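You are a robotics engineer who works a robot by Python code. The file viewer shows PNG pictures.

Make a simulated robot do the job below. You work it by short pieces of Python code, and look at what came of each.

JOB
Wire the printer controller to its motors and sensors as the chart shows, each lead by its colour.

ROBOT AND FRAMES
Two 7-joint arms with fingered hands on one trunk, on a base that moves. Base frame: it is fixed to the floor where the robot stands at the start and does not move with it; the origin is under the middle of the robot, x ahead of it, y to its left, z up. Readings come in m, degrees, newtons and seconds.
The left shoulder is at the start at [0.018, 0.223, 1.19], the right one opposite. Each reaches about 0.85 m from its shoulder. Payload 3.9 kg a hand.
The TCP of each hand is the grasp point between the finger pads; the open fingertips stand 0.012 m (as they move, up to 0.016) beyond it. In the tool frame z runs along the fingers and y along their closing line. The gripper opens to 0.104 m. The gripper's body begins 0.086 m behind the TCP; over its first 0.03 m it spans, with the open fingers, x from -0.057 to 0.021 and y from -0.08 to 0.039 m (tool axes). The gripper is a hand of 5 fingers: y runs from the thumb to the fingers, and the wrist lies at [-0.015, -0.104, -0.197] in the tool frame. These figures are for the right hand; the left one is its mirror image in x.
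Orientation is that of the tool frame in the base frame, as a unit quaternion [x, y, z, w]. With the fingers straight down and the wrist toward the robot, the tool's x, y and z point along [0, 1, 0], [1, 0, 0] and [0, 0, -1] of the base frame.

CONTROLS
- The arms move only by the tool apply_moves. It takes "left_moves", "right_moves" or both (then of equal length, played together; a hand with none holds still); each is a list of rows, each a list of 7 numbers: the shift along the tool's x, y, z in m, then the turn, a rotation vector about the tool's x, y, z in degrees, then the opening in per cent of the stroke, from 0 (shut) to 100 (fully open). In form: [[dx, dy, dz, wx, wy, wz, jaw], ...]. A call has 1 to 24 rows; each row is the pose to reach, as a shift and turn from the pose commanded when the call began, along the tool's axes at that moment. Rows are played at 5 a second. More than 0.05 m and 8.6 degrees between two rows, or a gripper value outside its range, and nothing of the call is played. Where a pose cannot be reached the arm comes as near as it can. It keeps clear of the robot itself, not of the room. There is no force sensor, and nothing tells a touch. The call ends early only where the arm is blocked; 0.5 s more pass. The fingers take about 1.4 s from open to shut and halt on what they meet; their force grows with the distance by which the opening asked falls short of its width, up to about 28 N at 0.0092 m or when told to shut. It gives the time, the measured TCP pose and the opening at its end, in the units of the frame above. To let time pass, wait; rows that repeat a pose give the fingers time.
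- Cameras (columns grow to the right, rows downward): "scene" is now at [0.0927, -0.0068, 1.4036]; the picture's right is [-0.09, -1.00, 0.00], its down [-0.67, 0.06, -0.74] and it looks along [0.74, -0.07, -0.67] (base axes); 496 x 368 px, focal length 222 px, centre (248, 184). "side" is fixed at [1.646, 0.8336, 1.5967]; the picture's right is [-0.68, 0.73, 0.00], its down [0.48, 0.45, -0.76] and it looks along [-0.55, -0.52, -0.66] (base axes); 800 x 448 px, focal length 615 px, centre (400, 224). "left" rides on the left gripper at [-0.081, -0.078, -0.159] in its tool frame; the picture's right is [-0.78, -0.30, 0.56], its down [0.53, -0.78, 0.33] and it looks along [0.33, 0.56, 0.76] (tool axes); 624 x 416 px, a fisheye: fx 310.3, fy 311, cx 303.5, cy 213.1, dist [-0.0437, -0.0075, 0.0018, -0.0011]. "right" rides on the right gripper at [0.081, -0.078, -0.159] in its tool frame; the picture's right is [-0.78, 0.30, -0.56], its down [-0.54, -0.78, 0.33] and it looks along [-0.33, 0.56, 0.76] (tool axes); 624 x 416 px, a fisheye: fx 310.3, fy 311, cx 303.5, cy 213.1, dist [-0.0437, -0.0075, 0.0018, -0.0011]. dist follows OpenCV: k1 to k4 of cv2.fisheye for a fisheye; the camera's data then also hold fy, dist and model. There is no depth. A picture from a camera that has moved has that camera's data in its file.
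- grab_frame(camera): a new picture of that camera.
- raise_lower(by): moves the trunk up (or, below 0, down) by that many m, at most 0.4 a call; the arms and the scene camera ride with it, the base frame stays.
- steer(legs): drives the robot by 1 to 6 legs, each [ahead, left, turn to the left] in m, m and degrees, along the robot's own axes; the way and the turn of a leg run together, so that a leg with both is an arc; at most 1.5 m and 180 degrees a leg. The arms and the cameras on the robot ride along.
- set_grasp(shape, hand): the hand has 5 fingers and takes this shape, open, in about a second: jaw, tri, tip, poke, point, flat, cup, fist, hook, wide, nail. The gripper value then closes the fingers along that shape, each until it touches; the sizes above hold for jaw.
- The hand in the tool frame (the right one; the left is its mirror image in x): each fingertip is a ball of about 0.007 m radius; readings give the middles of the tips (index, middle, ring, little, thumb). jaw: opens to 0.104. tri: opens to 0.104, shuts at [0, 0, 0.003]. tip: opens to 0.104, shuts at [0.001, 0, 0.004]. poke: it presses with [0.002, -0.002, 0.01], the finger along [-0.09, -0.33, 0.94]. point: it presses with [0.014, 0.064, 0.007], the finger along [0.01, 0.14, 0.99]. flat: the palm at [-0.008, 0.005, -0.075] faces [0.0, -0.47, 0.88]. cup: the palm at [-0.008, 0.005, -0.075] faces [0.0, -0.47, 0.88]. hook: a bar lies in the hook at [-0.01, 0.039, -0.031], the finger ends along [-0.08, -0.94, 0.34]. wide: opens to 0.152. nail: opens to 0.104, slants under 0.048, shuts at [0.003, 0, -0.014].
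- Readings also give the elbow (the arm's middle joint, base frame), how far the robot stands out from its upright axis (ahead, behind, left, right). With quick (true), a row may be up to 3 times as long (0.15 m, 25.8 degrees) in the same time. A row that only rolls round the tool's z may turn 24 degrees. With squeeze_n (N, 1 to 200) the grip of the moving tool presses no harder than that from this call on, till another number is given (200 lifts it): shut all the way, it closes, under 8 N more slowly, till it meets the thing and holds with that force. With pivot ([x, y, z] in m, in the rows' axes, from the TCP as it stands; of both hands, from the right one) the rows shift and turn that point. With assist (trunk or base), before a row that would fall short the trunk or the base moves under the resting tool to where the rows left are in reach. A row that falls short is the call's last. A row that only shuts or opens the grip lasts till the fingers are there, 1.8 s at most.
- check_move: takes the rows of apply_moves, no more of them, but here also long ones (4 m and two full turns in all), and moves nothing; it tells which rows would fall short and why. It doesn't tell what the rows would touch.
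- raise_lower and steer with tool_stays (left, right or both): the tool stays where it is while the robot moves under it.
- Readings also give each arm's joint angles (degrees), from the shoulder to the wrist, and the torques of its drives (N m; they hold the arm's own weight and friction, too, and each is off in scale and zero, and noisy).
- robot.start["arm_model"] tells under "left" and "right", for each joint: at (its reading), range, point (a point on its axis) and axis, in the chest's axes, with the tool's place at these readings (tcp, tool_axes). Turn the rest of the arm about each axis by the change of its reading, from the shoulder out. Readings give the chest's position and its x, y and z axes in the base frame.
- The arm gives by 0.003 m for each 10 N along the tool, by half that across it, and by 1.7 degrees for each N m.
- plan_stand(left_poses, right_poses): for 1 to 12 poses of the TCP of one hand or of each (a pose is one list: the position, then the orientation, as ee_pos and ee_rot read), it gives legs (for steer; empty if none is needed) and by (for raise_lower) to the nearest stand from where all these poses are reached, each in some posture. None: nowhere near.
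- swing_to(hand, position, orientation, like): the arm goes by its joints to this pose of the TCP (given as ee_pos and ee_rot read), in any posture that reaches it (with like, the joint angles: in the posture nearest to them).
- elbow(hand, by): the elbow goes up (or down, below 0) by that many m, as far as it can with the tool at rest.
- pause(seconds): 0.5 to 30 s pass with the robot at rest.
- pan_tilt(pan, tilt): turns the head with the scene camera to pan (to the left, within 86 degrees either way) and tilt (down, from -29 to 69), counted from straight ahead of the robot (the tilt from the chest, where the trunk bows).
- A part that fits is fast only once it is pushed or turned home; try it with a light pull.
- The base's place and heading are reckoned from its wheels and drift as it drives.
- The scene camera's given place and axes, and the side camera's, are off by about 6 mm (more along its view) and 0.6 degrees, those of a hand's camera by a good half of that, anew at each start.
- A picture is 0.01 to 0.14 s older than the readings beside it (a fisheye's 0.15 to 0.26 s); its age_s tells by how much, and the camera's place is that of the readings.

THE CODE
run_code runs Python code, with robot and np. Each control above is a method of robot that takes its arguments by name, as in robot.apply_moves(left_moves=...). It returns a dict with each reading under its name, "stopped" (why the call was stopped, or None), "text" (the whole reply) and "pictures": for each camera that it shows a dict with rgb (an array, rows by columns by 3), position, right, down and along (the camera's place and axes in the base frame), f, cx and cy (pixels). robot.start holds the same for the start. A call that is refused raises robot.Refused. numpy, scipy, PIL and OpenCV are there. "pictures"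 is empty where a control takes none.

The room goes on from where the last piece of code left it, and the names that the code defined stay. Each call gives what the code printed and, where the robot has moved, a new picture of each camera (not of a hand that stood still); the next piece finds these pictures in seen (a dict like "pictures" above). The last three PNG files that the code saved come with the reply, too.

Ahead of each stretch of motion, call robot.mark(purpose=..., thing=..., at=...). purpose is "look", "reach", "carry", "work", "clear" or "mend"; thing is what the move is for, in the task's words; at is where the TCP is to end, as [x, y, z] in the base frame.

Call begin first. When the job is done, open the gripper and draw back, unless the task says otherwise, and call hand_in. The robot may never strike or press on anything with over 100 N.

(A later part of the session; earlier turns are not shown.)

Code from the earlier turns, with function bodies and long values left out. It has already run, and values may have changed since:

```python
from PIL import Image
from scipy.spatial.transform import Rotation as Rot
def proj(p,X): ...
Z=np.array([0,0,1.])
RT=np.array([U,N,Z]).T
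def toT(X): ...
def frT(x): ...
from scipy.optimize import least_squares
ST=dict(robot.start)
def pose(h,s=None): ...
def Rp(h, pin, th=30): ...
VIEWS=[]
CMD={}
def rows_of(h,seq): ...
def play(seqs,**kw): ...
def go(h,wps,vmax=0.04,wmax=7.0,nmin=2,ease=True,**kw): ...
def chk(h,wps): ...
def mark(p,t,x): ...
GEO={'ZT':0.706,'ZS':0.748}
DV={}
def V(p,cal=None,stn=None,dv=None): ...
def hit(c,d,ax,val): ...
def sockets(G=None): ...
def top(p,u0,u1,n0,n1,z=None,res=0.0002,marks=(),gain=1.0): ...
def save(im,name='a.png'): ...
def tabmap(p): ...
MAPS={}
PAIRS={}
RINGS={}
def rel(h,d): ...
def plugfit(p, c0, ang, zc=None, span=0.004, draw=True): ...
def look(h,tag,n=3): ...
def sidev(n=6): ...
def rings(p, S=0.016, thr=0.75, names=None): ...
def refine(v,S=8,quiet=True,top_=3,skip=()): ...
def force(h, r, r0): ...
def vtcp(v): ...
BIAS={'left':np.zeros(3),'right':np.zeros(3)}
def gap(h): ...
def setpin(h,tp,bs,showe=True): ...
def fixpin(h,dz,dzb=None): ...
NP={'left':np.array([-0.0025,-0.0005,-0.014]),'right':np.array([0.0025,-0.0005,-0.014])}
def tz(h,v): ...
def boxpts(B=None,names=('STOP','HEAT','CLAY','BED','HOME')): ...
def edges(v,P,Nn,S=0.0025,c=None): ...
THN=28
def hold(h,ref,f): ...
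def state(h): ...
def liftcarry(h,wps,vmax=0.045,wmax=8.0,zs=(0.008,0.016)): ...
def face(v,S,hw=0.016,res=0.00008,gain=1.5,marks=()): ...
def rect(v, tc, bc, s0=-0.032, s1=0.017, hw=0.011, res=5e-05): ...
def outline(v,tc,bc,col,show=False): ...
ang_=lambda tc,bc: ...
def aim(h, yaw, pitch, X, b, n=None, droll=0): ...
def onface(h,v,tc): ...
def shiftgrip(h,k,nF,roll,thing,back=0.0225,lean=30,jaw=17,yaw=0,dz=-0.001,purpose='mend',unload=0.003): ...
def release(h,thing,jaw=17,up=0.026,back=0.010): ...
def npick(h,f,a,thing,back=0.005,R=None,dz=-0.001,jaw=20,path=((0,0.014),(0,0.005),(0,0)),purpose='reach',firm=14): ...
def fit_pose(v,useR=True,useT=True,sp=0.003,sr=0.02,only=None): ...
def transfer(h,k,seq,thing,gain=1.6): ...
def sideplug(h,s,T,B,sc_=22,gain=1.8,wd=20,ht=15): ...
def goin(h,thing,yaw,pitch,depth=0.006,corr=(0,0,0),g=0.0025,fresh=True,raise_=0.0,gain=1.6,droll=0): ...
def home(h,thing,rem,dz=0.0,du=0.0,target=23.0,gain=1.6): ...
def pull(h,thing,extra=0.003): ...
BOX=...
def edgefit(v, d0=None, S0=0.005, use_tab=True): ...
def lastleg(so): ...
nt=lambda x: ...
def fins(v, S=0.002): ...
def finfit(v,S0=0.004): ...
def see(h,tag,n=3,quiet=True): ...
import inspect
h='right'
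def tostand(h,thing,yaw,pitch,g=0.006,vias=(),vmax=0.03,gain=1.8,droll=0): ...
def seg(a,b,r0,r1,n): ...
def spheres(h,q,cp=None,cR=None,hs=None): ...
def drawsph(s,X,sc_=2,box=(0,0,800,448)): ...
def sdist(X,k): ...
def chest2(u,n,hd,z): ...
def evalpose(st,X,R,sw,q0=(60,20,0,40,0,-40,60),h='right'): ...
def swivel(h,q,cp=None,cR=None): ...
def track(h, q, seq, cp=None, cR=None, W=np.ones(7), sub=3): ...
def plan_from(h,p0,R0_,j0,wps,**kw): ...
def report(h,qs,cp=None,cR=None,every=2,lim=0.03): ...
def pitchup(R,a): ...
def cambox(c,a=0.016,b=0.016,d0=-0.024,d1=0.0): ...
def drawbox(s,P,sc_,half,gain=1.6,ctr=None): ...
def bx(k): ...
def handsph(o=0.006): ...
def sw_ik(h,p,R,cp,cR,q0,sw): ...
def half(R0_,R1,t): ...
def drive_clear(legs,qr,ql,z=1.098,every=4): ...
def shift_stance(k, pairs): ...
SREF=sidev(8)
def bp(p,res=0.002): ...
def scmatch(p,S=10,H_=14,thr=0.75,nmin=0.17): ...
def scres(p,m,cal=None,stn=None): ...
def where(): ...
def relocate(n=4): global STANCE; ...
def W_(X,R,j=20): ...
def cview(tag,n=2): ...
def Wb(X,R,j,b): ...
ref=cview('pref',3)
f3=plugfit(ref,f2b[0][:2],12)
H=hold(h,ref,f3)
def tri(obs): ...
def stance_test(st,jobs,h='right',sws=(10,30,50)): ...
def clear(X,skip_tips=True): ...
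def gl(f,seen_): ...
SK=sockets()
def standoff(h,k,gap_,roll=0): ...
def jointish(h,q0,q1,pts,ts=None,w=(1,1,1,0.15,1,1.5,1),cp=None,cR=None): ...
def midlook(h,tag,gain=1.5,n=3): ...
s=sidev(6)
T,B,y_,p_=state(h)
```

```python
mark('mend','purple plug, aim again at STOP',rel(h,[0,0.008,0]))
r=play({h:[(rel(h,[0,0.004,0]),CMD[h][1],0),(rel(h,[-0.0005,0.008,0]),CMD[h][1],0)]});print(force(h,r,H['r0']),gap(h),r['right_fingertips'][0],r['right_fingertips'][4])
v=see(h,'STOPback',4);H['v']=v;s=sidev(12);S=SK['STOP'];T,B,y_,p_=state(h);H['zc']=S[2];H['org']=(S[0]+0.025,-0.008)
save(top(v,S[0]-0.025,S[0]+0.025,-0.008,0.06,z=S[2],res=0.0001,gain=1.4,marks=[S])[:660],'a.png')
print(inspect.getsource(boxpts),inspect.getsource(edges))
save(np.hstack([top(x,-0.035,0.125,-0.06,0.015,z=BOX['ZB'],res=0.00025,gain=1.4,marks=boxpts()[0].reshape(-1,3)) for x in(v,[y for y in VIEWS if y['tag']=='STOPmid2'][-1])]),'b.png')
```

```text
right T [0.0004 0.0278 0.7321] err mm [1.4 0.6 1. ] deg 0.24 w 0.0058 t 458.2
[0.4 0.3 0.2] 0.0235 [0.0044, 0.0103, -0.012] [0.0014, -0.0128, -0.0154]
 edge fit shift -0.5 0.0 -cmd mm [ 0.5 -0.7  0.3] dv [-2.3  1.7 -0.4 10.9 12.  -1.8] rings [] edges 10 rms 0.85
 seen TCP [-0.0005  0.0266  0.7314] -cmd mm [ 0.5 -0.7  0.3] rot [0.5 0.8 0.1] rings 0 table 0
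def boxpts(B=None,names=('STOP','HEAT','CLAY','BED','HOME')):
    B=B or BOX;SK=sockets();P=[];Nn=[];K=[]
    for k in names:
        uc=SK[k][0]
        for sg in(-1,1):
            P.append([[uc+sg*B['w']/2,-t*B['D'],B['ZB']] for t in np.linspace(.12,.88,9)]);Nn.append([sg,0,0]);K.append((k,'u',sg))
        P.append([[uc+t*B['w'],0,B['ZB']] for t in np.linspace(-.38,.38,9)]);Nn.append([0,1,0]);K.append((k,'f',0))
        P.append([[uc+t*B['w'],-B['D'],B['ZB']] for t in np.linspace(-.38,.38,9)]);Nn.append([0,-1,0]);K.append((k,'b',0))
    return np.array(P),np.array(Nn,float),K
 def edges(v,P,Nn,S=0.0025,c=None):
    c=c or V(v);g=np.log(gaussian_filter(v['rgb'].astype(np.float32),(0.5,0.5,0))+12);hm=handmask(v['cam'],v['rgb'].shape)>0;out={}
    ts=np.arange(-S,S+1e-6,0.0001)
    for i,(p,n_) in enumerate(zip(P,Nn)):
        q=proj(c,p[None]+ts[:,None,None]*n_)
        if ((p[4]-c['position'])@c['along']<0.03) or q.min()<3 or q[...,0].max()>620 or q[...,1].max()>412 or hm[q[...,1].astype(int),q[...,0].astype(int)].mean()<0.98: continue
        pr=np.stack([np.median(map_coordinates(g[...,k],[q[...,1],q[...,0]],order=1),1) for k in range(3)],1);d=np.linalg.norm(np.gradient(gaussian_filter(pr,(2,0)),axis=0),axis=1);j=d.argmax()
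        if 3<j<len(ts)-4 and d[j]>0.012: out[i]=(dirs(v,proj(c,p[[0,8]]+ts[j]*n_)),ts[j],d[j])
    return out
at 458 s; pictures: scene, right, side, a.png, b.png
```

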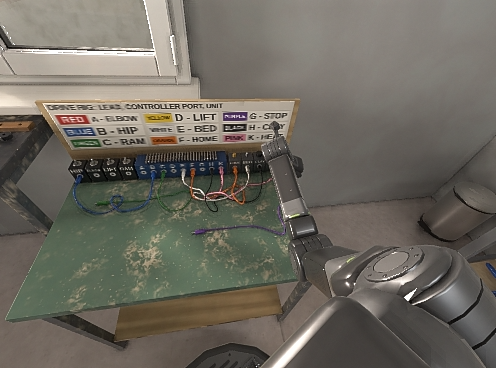

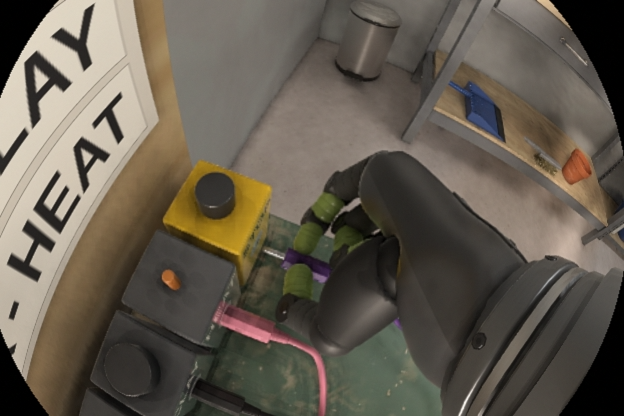

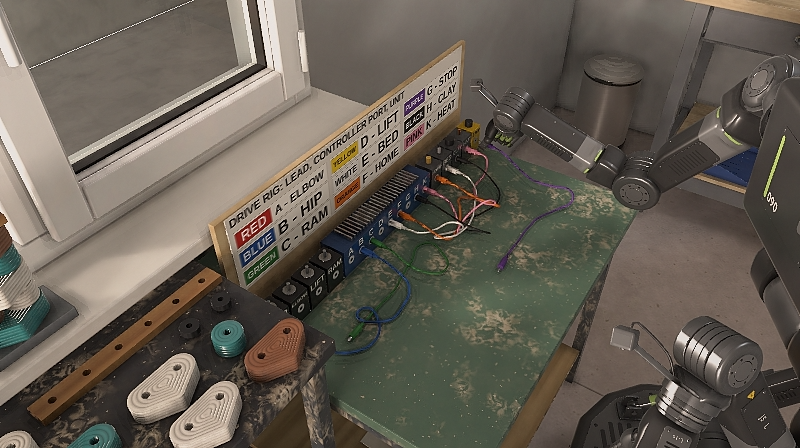

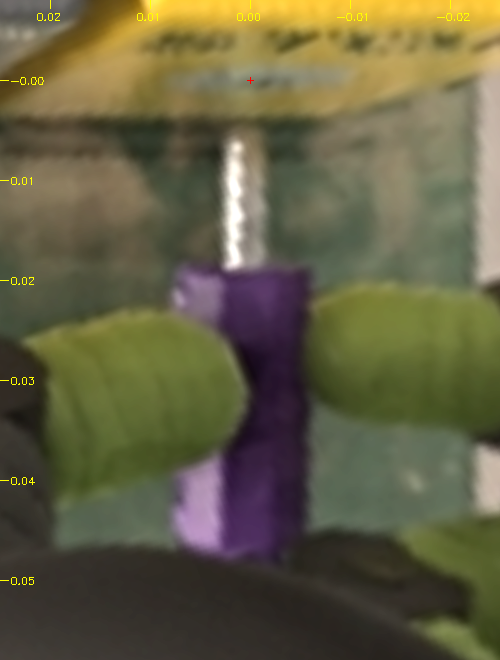

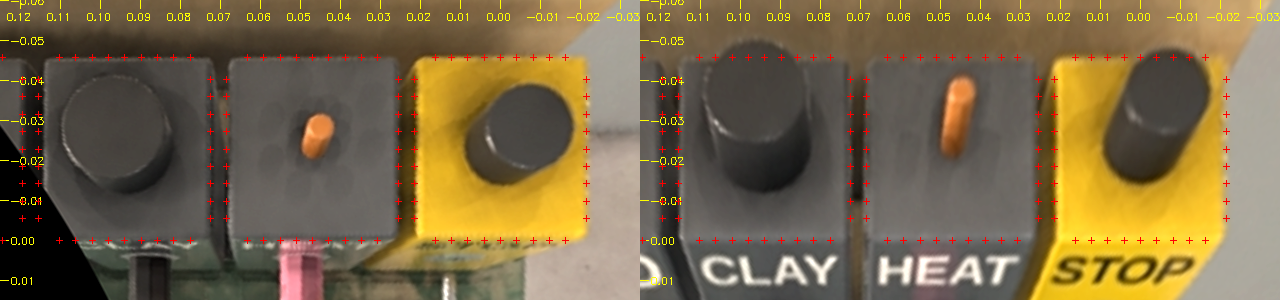

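```python
setpin(h,(245,126),(243,268),showe=False);fixpin(h,0,0);T,B,y_,p_=state(h);print(T,B,y_,p_)
im=sideplug(h,s,T,B,gain=1.7,sc_=30,wd=20,ht=11);cs=V(s);q=proj(cs,B+[0,0.012,0]).round().astype(int)
save(np.vstack([im,np.clip(np.array(Image.fromarray(s['rgb']).crop((q[0]-20,q[1]-11,q[0]+20,q[1]+11)).resize((1200,660),Image.NEAREST))*1.7,0,255).astype(np.uint8)]),'a.png')
print([(proj(cs,S+d_)-proj(cs,S)).round(2) for d_ in np.eye(3)*0.001])
print({k:(o[1],o[2].tolist()) for k,o in rings(SREF,S=0.004,thr=0.5).items()})
```

```text
tip-socket [0.5 4.6 0. ]
[0.0005 0.0046 0.7388] [0.0007 0.0188 0.7388] -0.8069294551022861 0.0
[array([-0.19,  0.19]), array([0.35, 0.12]), array([ 0.03, -0.34])]
{'STOP': (0.77, [-0.0, 0.1]), 'HEAT': (0.58, [-0.1, -0.2]), 'BED': (0.59, [0.2, 0.2]), 'G': (0.91, [0.1, 0.1]), 'E': (0.58, [0.2, 0.2]), 'D': (0.87, [0.0, 0.1]), 'A': (0.82, [-0.0, 0.1]), 'RAM': (0.91, [-0.1, -0.0]), 'LIFT': (0.89, [-0.0, -0.0]), 'ELBOW': (0.9, [-0.1, -0.1])}
at 458 s; pictures: a.png
```

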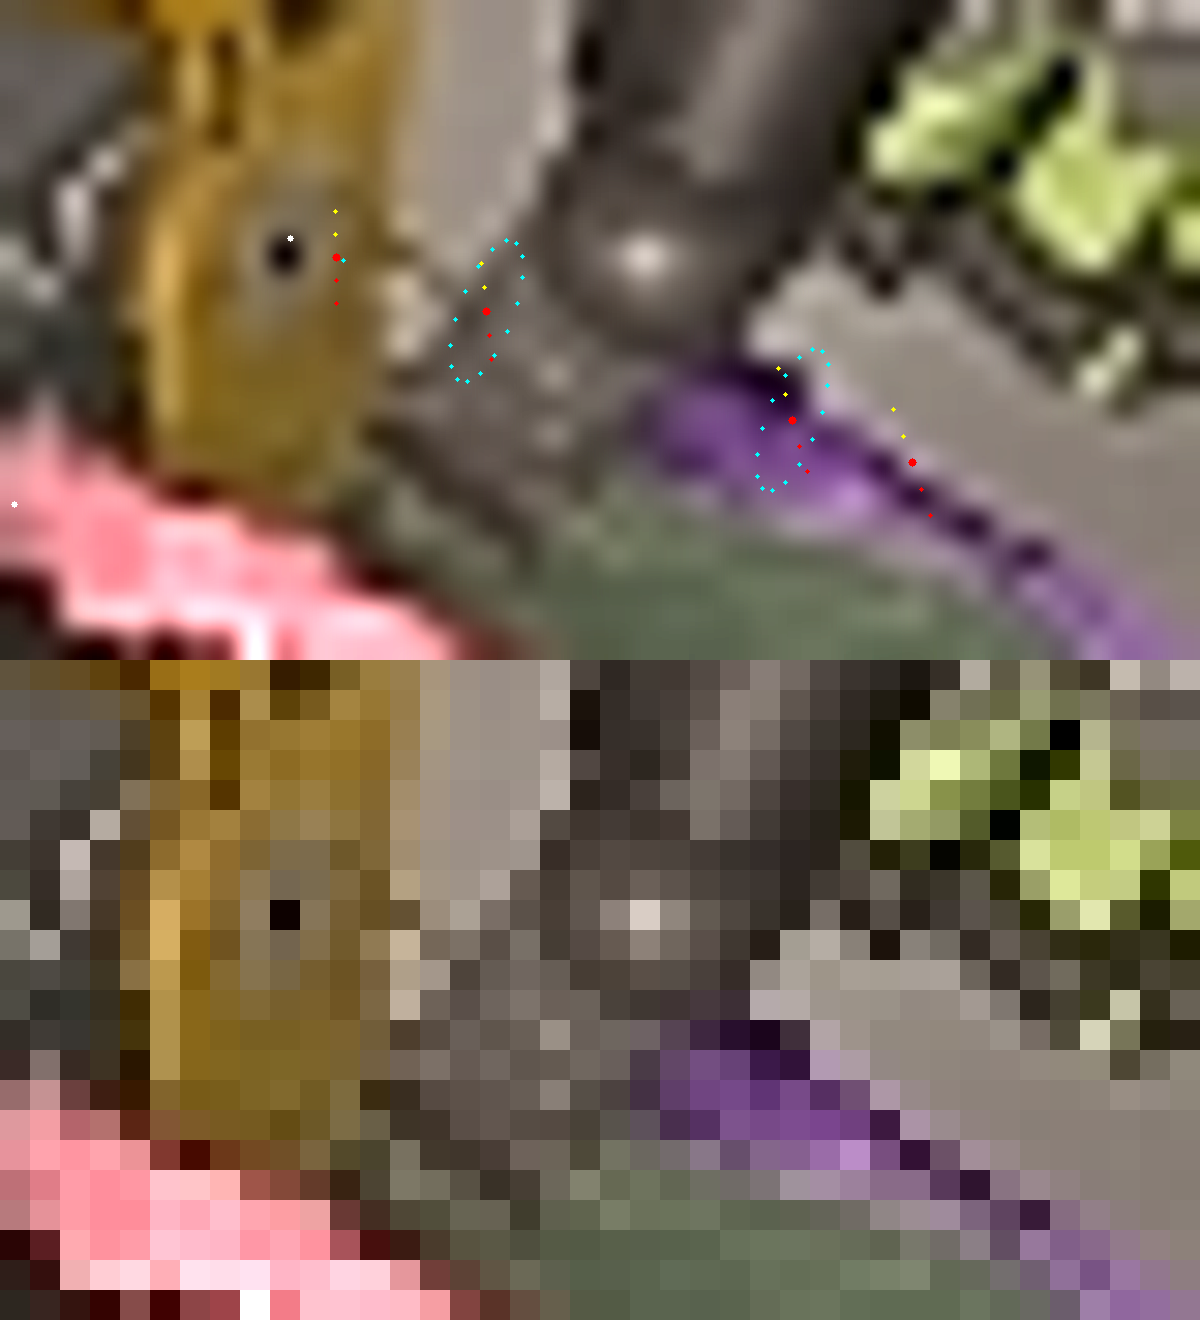

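```python
byt=lambda t:[y for y in VIEWS if y['tag']==t][-1]
for t in('pref','STOPmid2','STOPstand','in','STOPback'):
    x=byt(t);p_,R_=vtcp(x);ft=np.array(x['st']['right_fingertips'])[[0,4]];pr=toT(np.array(x['st']['right_ee_pos'])) if t!='pref' else p_;Rr=RT.T@Rot.from_quat(x['st']['right_ee_rot']).as_matrix() if t!='pref' else R_
    print(t,'vision',((p_+R_@ft.mean(0)-S)*1000).round(1),'reading',((pr+Rr@ft.mean(0)-S)*1000).round(1),(ft*1000).round(1).tolist())
save(np.hstack([np.clip(rect(byt(t),H['tipc'],H['basec'],s0=-0.034,s1=0.024,hw=0.012,res=0.00007)*g_,0,255).astype(np.uint8) for t,g_ in(('STOPmid2',1.4),('STOPstand',1.4),('in',1.4),('STOPback',1.4))]),'b.png')
```

```text
pref vision [ 363.2 -186.2  -30.8] reading [ 363.2 -186.2  -30.8] [[4.0, 9.7, -14.5], [1.4, -11.8, -15.5]]
STOPmid2 vision [ 10.4 113.8  21.9] reading [ 11.  114.2  22.6] [[3.6, 9.3, -12.6], [2.2, -13.8, -14.6]]
STOPstand vision [-1.1 35.7  8. ] reading [-0.1 37.5  8.3] [[3.9, 9.2, -13.5], [1.4, -12.1, -15.2]]
in vision [-0.6 24.8  6.6] reading [-0.8 24.9  6.8] [[4.4, 10.3, -12.0], [1.0, -12.6, -16.2]]
STOPback vision [-0.4 29.6  6.4] reading [ 0.3 31.   7. ] [[4.4, 10.3, -12.0], [1.4, -12.8, -15.4]]
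at 458 s; pictures: b.png
```

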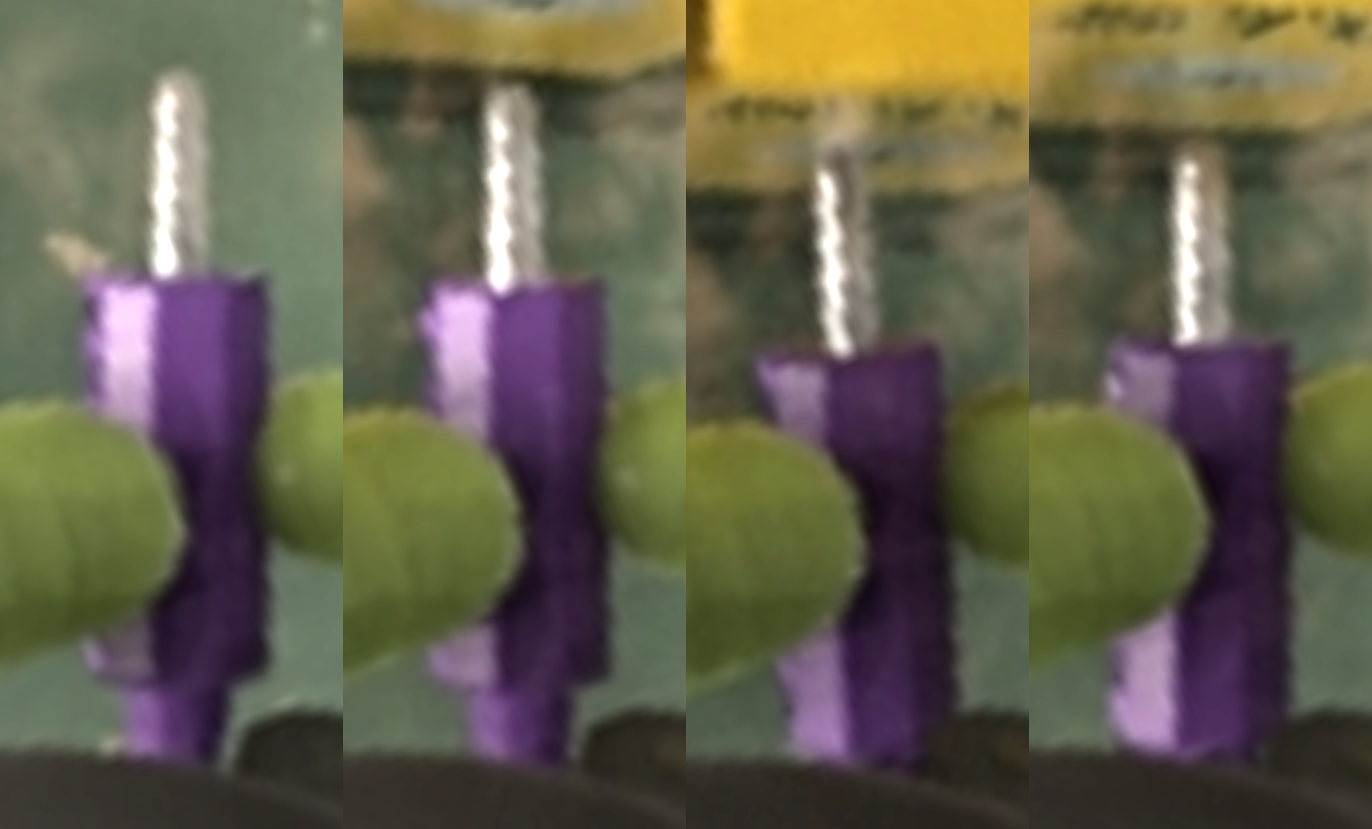

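```python
R=Rp(h,-90,THN);X=np.array([0.008,0.122,GEO['ZT']+0.0125]);w=(frT(X-BIAS[h])-R@NP[h],R,0)
mark('mend','purple plug, grip anew',w[0]);r0=dict(ST)
go(h,[(rel(h,[0.002,0.045,-0.004]),half(CMD[h][1],R,0.6),0),(w[0]+Z*0.008-RT[:,1]*0.006,R,0),w],vmax=0.03)
a=see(h,'Plaid',2);tz(h,a);f2=plugfit(a,(0.008,0.125),-90,zc=GEO['ZT']+0.007,span=0.006);save(f2[2]);print(force(h,ST,r0))
```

```text
right T [0.0082 0.1173 0.6995] err mm [1.4 1.  1.4] deg 0.21 w 0.0061 t 459.9
 seen TCP [0.0081 0.1146 0.6997] -cmd mm [ 1.3 -1.8  1.7] rot [-0.2 -0.   0.1] rings 1 table 25
 tips z [15.9 15.2] gap 0.0222 [0.0048, 0.0091, -0.0144] [0.0014, -0.0128, -0.0154]
 plug [0.0101 0.121  0.7058] pin -94.5 score 0.46
[-1.2  0.6 -3. ]
at 460 s; pictures: scene, right, side, a.png
```

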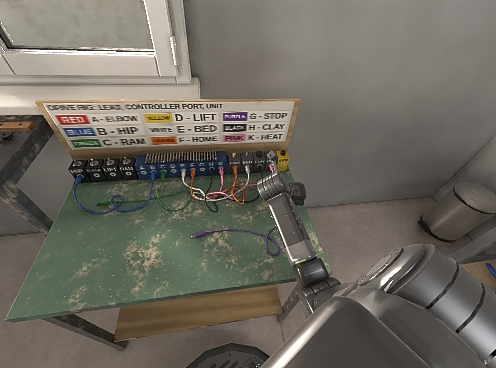

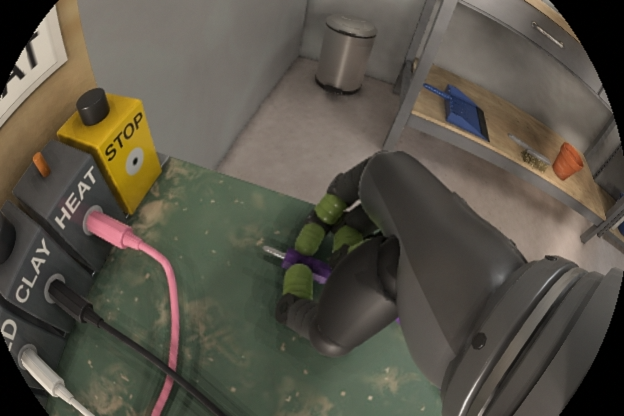

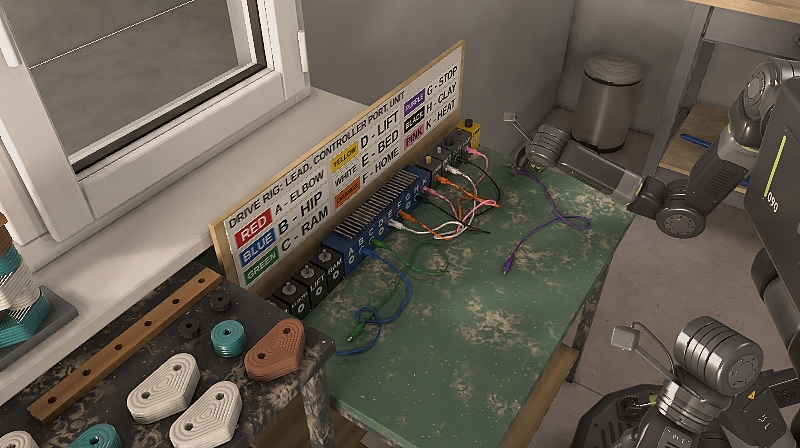

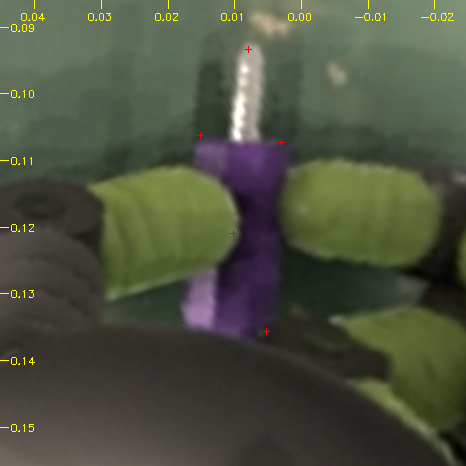

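```python
play({h:[(rel(h,[0,0,-0.0025]),CMD[h][1],0),(rel(h,[0,0.0,-0.0025]),CMD[h][1],18)]})
a=see(h,'Plaid2',2);f2=plugfit(a,f2[0][:2],-93,span=0.005)
assert abs(f2[1]+90)<20
ref=npick(h,f2,a,'purple plug',back=0.005,dz=-0.0014,jaw=18,path=((0,0.005),(0,0)),purpose='mend')
f3=plugfit(ref,f2[0][:2],f2[1]);save(np.hstack([f2[2],f3[2]]))
```

```text
right T [0.0067 0.1165 0.6955] err mm [-0.1  0.1 -0.1] deg 0.27 w 0.02 t 461.6
 seen TCP [0.0075 0.116  0.6954] -cmd mm [ 0.7 -0.3 -0.2] rot [ 0.1 -0.2  0.1] rings 1 table 22
 plug [0.009  0.1215 0.7048] pin -125.4 score 0.56
Traceback (most recent call last):
  File "code248", line 3, in <module>
    assert abs(f2[1]+90)<20
           ^^^^^^^^^^^^^^^^
AssertionError
at 462 s; pictures: scene, right, side
```

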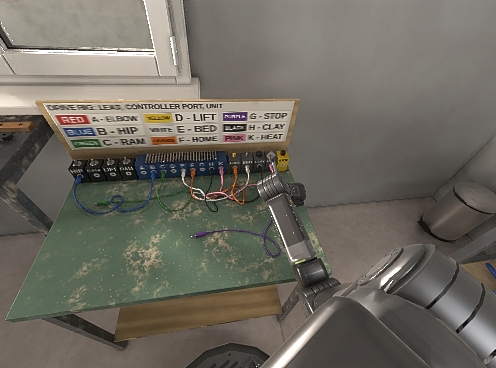

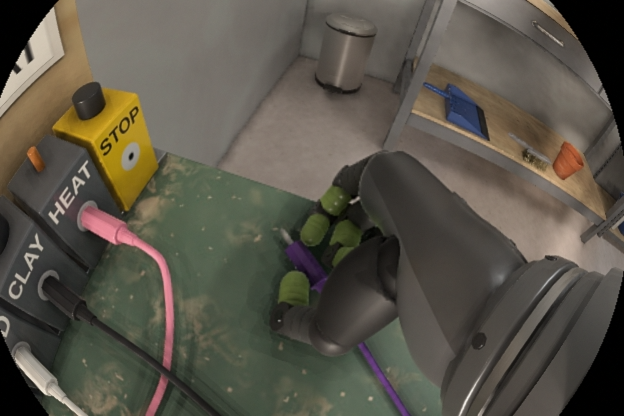

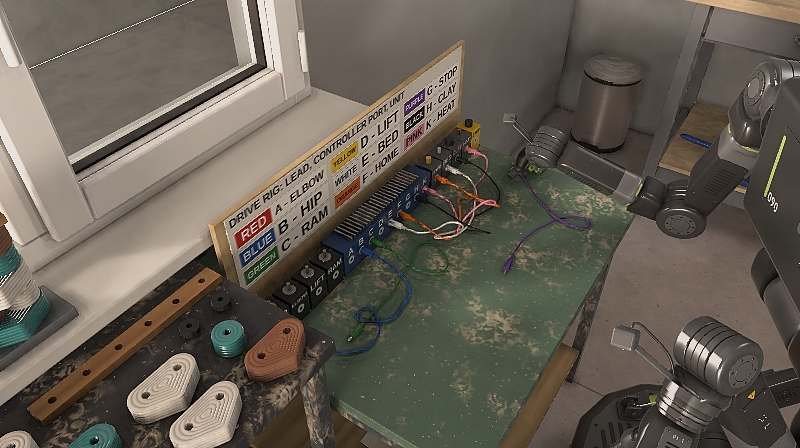

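```python
R=Rp(h,-119,THN);C=f2[0];d=np.array([np.cos(np.radians(f2[1])),np.sin(np.radians(f2[1])),0]);G=C-d*0.0045;G[2]=GEO['ZT']+0.0065+0.007
w=(frT(G-a['bias']*[1,1,0])-R@NP[h],R,20);chk(h,[w]);go(h,[w],wmax=8,ease=False)
ref=npick(h,f2,a,'purple plug',back=0.0045,R=R,dz=-0.0014,jaw=20,path=((0,0.003),(0,0)),purpose='mend')
f3=plugfit(ref,f2[0][:2],f2[1]+5);save(np.hstack([f2[2],f3[2]]))
```

```text
every row is in reach
 right T [0.01   0.1209 0.7001] err mm [ 1.6 -1.1  1.3] deg 0.27 w 0.0201 t 463.3
 right T [0.0095 0.1212 0.6938] err mm [ 1.2 -0.1  3.4] deg 0.4 w 0.0201 t 464.0
 table force [ 0.   0.  -5.3]
 right T [0.0094 0.1212 0.6937] err mm [ 1.  -0.1  3.3] deg 0.34 w 0.0112 t 464.8
 gap 0.0246
 right T [0.0078 0.1227 0.6934] err mm [-0.6  1.4  3. ] deg 0.26 w 0.0091 t 465.5
 gap 0.0216 [ 1.7  0.8 -3.4]
 edge fit shift -1.0 6.0 -cmd mm [ 2.1 -6.6  4.8] dv [-4.  -1.1 -4.3 -8.7 -6.7 13.9] rings [] edges 3 rms 1.07
 seen TCP [0.0104 0.1147 0.6951] -cmd mm [ 2.1 -6.6  4.8] rot [-1.  -0.2 -0.3] rings 0 table 15
 tips z [11.8 12.4] gap 0.0216 [0.0041, 0.0099, -0.0155] [0.0026, -0.0116, -0.0168]
 plug [0.0105 0.1154 0.7048] pin -120.7 score 0.5
at 466 s; pictures: scene, right, side, a.png
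```

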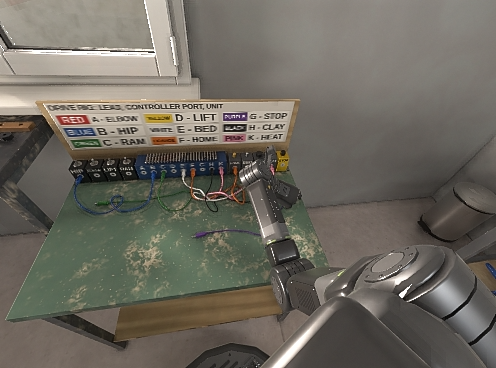

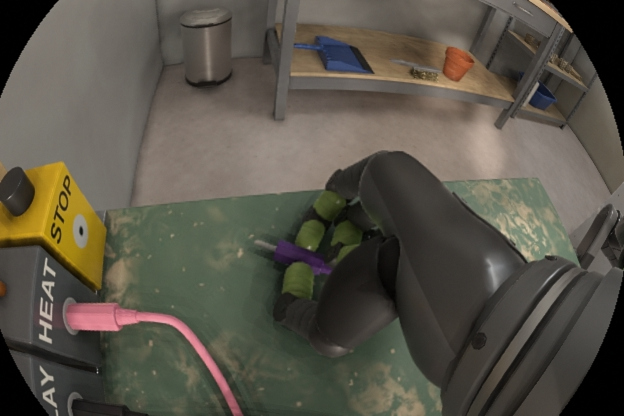

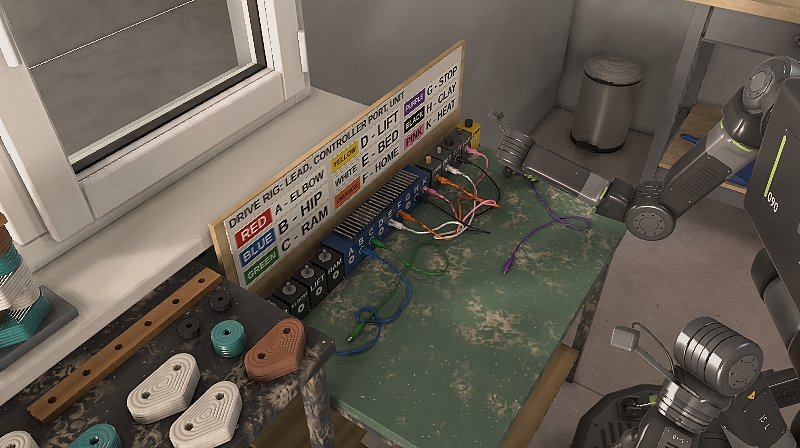

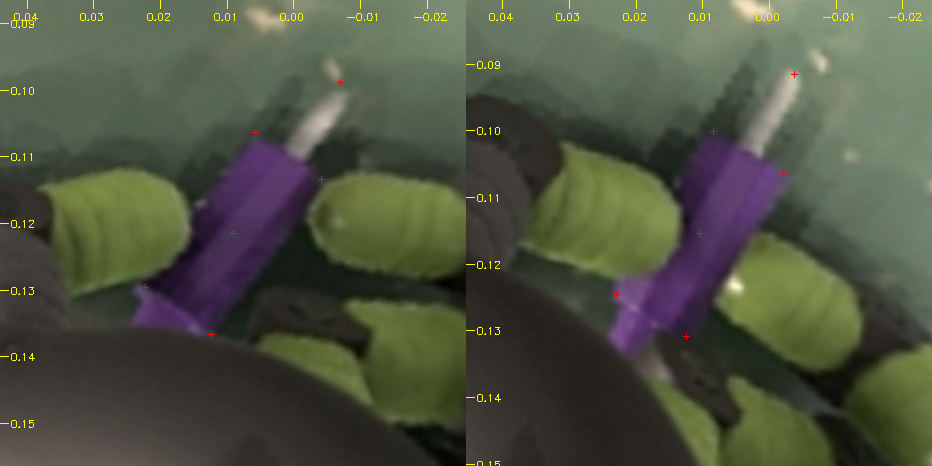

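```python
def see(h,tag,n=3,quiet=True):
    v=look(h,tag,n);refine(v,quiet=quiet);p,Rt=vtcp(v);v['cmd']=toT(CMD[h][0]);v['bias']=p-v['cmd'];nt=sum(len(m[0]) for k,m in PAIRS.items() if k[1]==v['id']);cp=V(v)['position']
    if -0.06<cp[1]<0.11:
        if 0.27<cp[0]<0.56: finfit(v)
        elif nt<60 and cp[0]<=0.27:
            d0=DV[v['id']].copy();rg=dict(RINGS[v['id']]);edgefit(v,S0=0.006,use_tab=nt>25);P_,N_,_=boxpts()
            if len(edges(v,P_,N_,S=0.0012))<7: DV[v['id']]=d0;RINGS[v['id']]=rg;v['bias']=vtcp(v)[0]-v['cmd'];print(' (edge fit dropped)')
    p,Rt=vtcp(v);print(' seen TCP',p,'-cmd mm',(v['bias']*1000).round(1),'rot',np.degrees(Rot.from_matrix(Rt@(RT.T@CMD[h][1]).T).as_rotvec()).round(1),'rings',len(RINGS[v['id']]),'table',nt);return v
DV[ref['id']]=np.zeros(6);refine(ref,quiet=False);MAPS[ref['id']]=tabmap(ref);tz(h,ref);f3=plugfit(ref,(0.009,0.122),-120)
H=hold(h,ref,f3);H['k']='STOP';so=standoff(h,'STOP',0.008,-7);mid=(so[0]+RT@np.array([0.004,0.062,0.004]),so[1],0)
seq=liftcarry(h,[mid],vmax=0.03);print(robot.check_move(right_moves=rows_of(h,seq+[so]))['text'][:40])
mark('carry','purple plug to STOP',so[0]);play({h:seq});midlook(h,'STOPmid3')
```

```text
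dv [ 0.5  0.7 -0.4  0.4 -0.7 -4.7] tab [5, 5, 5] {'STOP': (0.97, [-0.1, -0.0])}
 tips z [9.1 9.5] gap 0.0216 [0.0041, 0.0099, -0.0155] [0.0026, -0.0116, -0.0168]
 plug [0.0111 0.1219 0.7048] pin -120.1 score 0.5
 in tool [ 0.0051 -0.0012 -0.0115] [0.882  0.0278 0.4704]
 grip 18.0 mm behind the front
every row is in reach
right fingertips a
 right T [0.0053 0.0964 0.7301] err mm [ 1.7  0.8 -0.4] deg 0.18 w 0.0075 t 468.4
  dv [ 1.1 -0.9  0.6  2.4  1.8 -4.2] tab [3, 3, 3] {'STOP': (0.97, [-0.0, 0.1])}
 edge fit shift 1.5 3.0 -cmd mm [-0.1 -7.4  0. ] dv [-3.7 -0.9  1.  17.9 -4.4 -1.9] rings [] edges 10 rms 1.03
 seen TCP [0.0036 0.0882 0.7305] -cmd mm [-0.1 -7.4  0. ] rot [-0.6  1.   0.2] rings 0 table 9
 gap 0.0234 rigid T [0.0036 0.0615 0.7434] 0.2 0.6 cam [0.064 0.099 0.914]
 fingertip shift (tool) mm [-0.  -0.9  1.9]
at 468 s; pictures: scene, right, side, a.png, b.png
```

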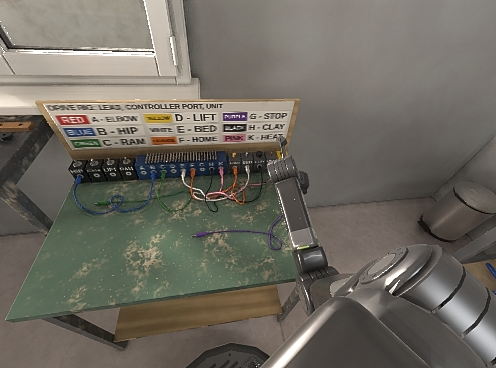

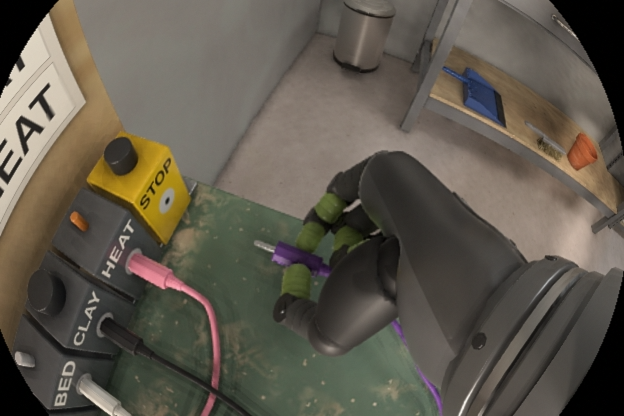

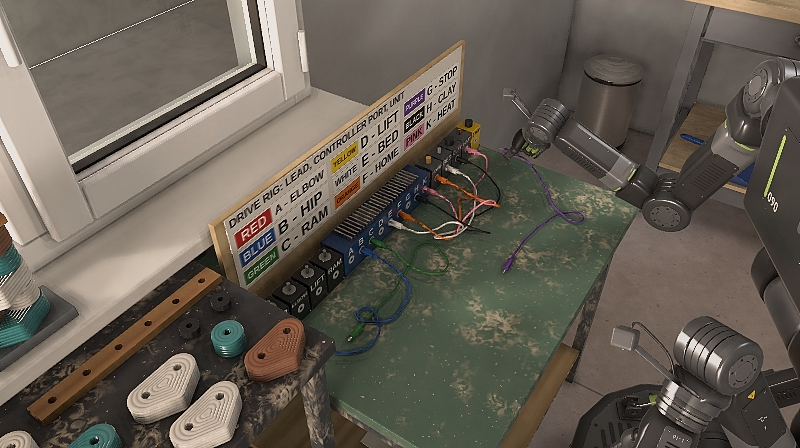

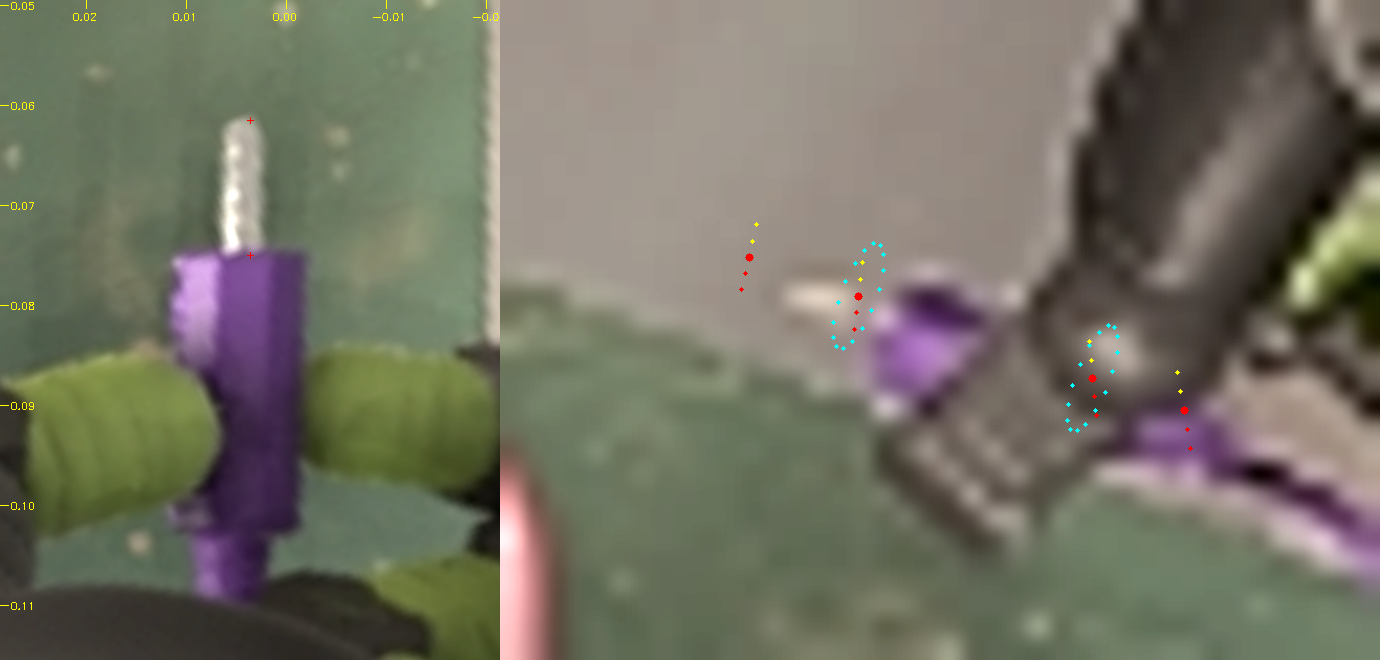

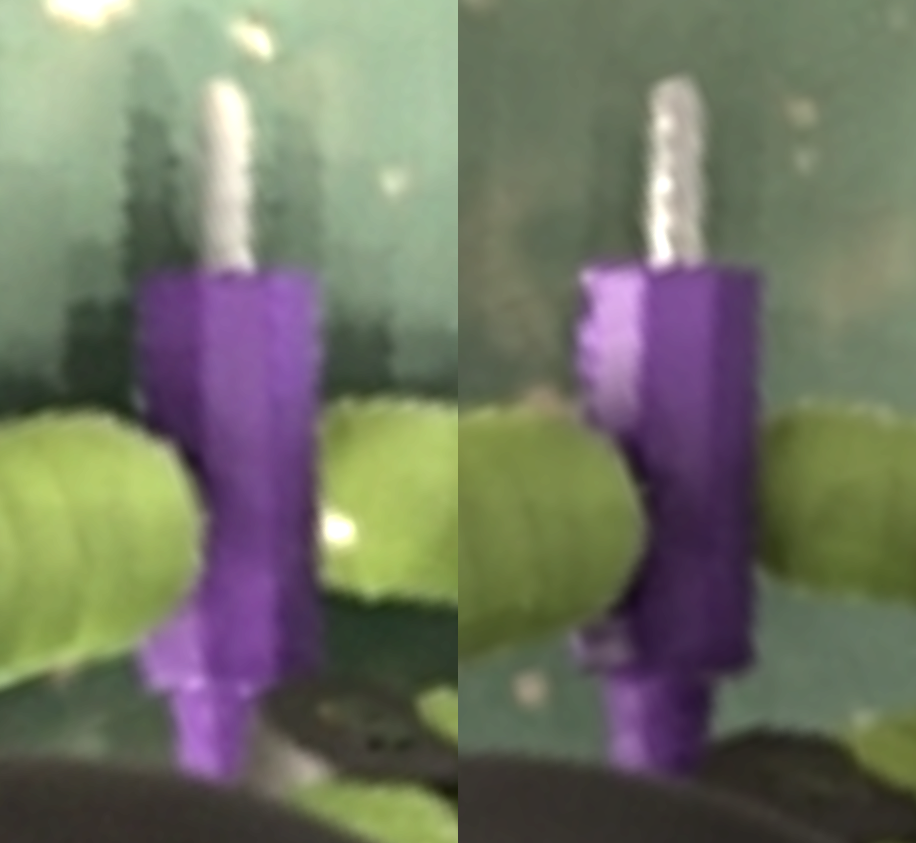

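```python
def boxfit(v,thr=0.72,Sr=0.004):
    i0=v['id'];P,Nn,K=boxpts();SK=sockets();prs=[(hit(V(VIEWS[i]),m[0],2,GEO['ZT']),m[1]) for (i,j),m in PAIRS.items() if j==i0]
    def res(d):
        c=V(v,dv=d);out=[d/np.r_[[.0012]*3,[.006]*3]]
        for X,dd in prs:
            e=(X-c['position'])@c['R'];out.append(((e/np.linalg.norm(e,axis=1)[:,None]-dd)*c['f']/0.8).ravel())
        for k,o_ in RINGS[i0].items():
            e=(SK[k]-c['position'])@c['R'];out.append((e/np.linalg.norm(e)-o_[0])*c['f']/0.2)
        for i,e in E_.items(): out.append((hit(c,e[0],2,BOX['ZB'])-P[i][4])@Nn[i]/0.0005)
        return np.concatenate(out)
    for it in range(3):
        RINGS[i0]=rings(v,S=Sr,thr=thr,names=['STOP']);E_=edges(v,P,Nn,S=0.0014) if it else {};s_=least_squares(res,DV[i0],x_scale=.001,loss='soft_l1',f_scale=1.2);DV[i0]=s_.x
    v['bias']=vtcp(v)[0]-v['cmd'];MAPS[i0]=tabmap(v);rd=toT(np.array(v['st']['right_ee_pos']));print(' box fit -cmd',(v['bias']*1000).round(1),'-reading',((vtcp(v)[0]-rd)*1000).round(1),'dv',(DV[i0]*1000).round(1),'rings',{k:o[1] for k,o in RINGS[i0].items()},'edges',len(E_),'tab',sum(len(x[0]) for x in prs),'rms',np.sqrt(np.mean(s_.fun**2)).round(2))
_see0=see
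def see(h,tag,n=3,quiet=True):
    v=look(h,tag,n);refine(v,quiet=quiet);p,Rt=vtcp(v);v['cmd']=toT(CMD[h][0]);v['bias']=p-v['cmd'];nt=sum(len(m[0]) for k,m in PAIRS.items() if k[1]==v['id']);cp=V(v)['position']
    if -0.06<cp[1]<0.11 and 0.27<cp[0]<0.56: finfit(v)
    elif -0.06<cp[1]<0.14 and cp[0]<=0.27:
        if not RINGS[v['id']] and cp[1]<0.06: edgefit(v,S0=0.006,use_tab=nt>25)
        boxfit(v)
    MAPS[v['id']]=tabmap(v);p,Rt=vtcp(v);print(' seen TCP',p,'-cmd mm',(v['bias']*1000).round(1),'rot',np.degrees(Rot.from_matrix(Rt@(RT.T@CMD[h][1]).T).as_rotvec()).round(1),'rings',len(RINGS[v['id']]),'table',nt);return v
for t in('STOPmid3',):
    x=byt(t);MAPS.pop(x['id'],None)
midlook(h,'STOPmid4')
```

```text
dv [ 1.1 -0.9  0.6  2.4  1.9 -4.1] tab [3, 3, 3] {'STOP': (0.97, [-0.0, 0.1])}
 box fit -cmd [ 0.8 -0.6  0.4] -reading [-0.8 -1.4  0.8] dv [ 1.  -1.8  0.4 -1.9  2.7 -3.2] rings {'STOP': 0.97} edges 12 tab 9 rms 0.64
 seen TCP [0.0045 0.0949 0.7309] -cmd mm [ 0.8 -0.6  0.4] rot [0.2 0.1 0. ] rings 1 table 9
 gap 0.0234 rigid T [0.0042 0.0681 0.7434] 0.0 -0.2 cam [0.062 0.103 0.915]
 fingertip shift (tool) mm [-0.  -0.9  1.9]
at 468 s; pictures: a.png, b.png
```

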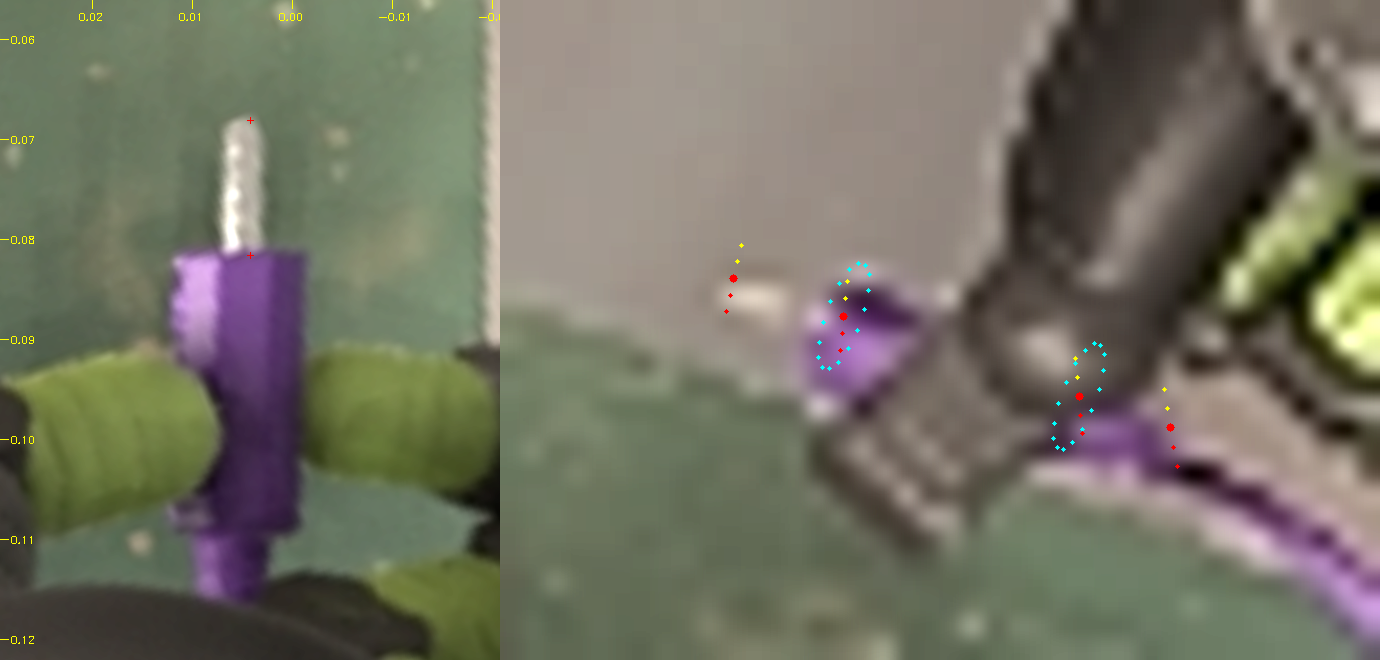

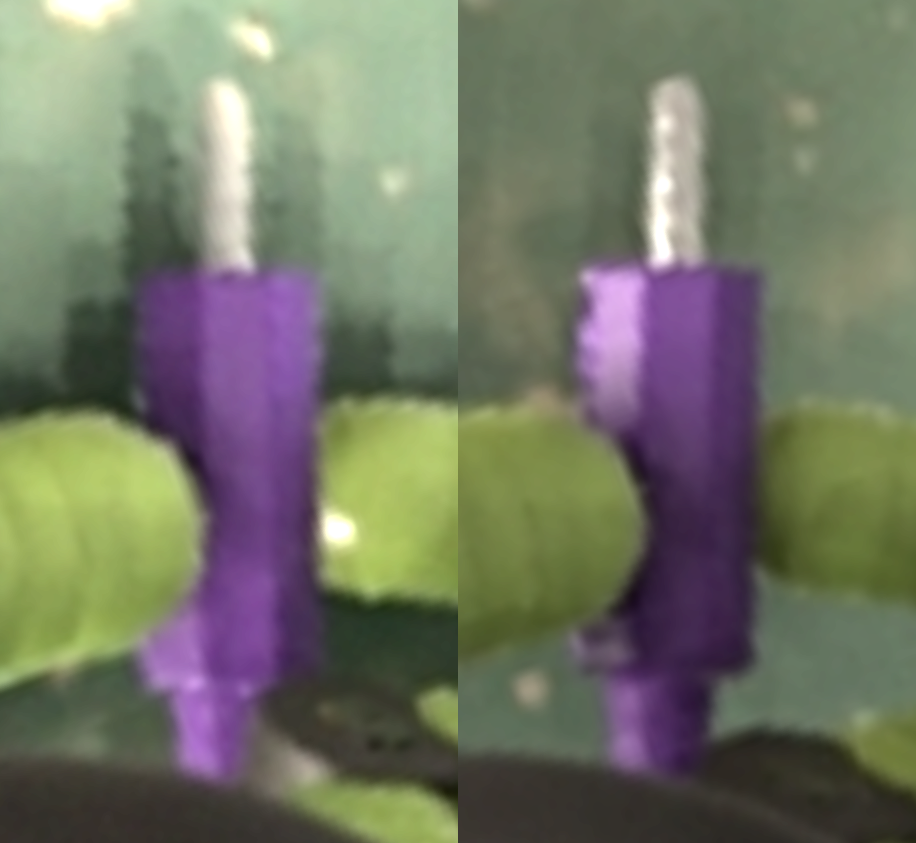

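```python
setpin(h,(243,118),(241,253),showe=False);fixpin(h,-1.9,-2.45);T,B,y_,p_=state(h);print(y_,p_)
zoff=T[2]-toT(pose(h)[0])[2];Rm=pose(h)[1];tt=Rm.T@(frT(T)-pose(h)[0]);print('tip in tool by reading',tt)
tostand(h,'purple plug to STOP',-0.8,2.4,g=0.004,gain=1.4);p_,R_=pose(h);print('tip by reading',((toT(p_+R_@tt)-S)*1000).round(1))
s=sidev(6);T,B,y_,p_=state(h);save(sideplug(h,s,T,B,gain=1.6,sc_=26,wd=18,ht=11),'c.png')
```

```text
tip-socket [ 4.2 67.5  2.7]
-0.08534942576431512 2.319294773579304
tip in tool by reading [0.0309 0.0005 0.0035]
 right T [0.0003 0.0325 0.7294] err mm [ 1.3 -0.   0.4] deg 0.21 w 0.008 t 470.4
  dv [0. 0. 0. 0. 0. 0.] tab [] {}
 edge fit shift 1.0 -1.0 -cmd mm [ 1.  -0.6 -0.7] dv [-2.9 -0.9  1.4 -1.1 16.2 -9.8] rings ['STOP'] edges 10 rms 1.19
 box fit -cmd [ 1.5 -0.5 -1.1] -reading [ 0.2 -0.5 -1.5] dv [-0.5 -0.5  1.6 -2.   3.9 -1.4] rings {'STOP': 0.85} edges 10 tab 0 rms 0.92
 seen TCP [0.0005 0.032  0.7279] -cmd mm [ 1.5 -0.5 -1.1] rot [ 0.4  0.  -0.1] rings 1 table 0
 gap 0.0231 [0.0038, 0.0099, -0.0134] [0.0039, -0.0131, -0.0154] tip-socket [ 0.6  4.  -1.6] yaw,pitch 0.6 -0.3 cam [0.0575 0.0323 0.9123]
tip by reading [-0.3  3.1  0.7]
at 470 s; pictures: scene, right, side, a.png, b.png, c.png
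```

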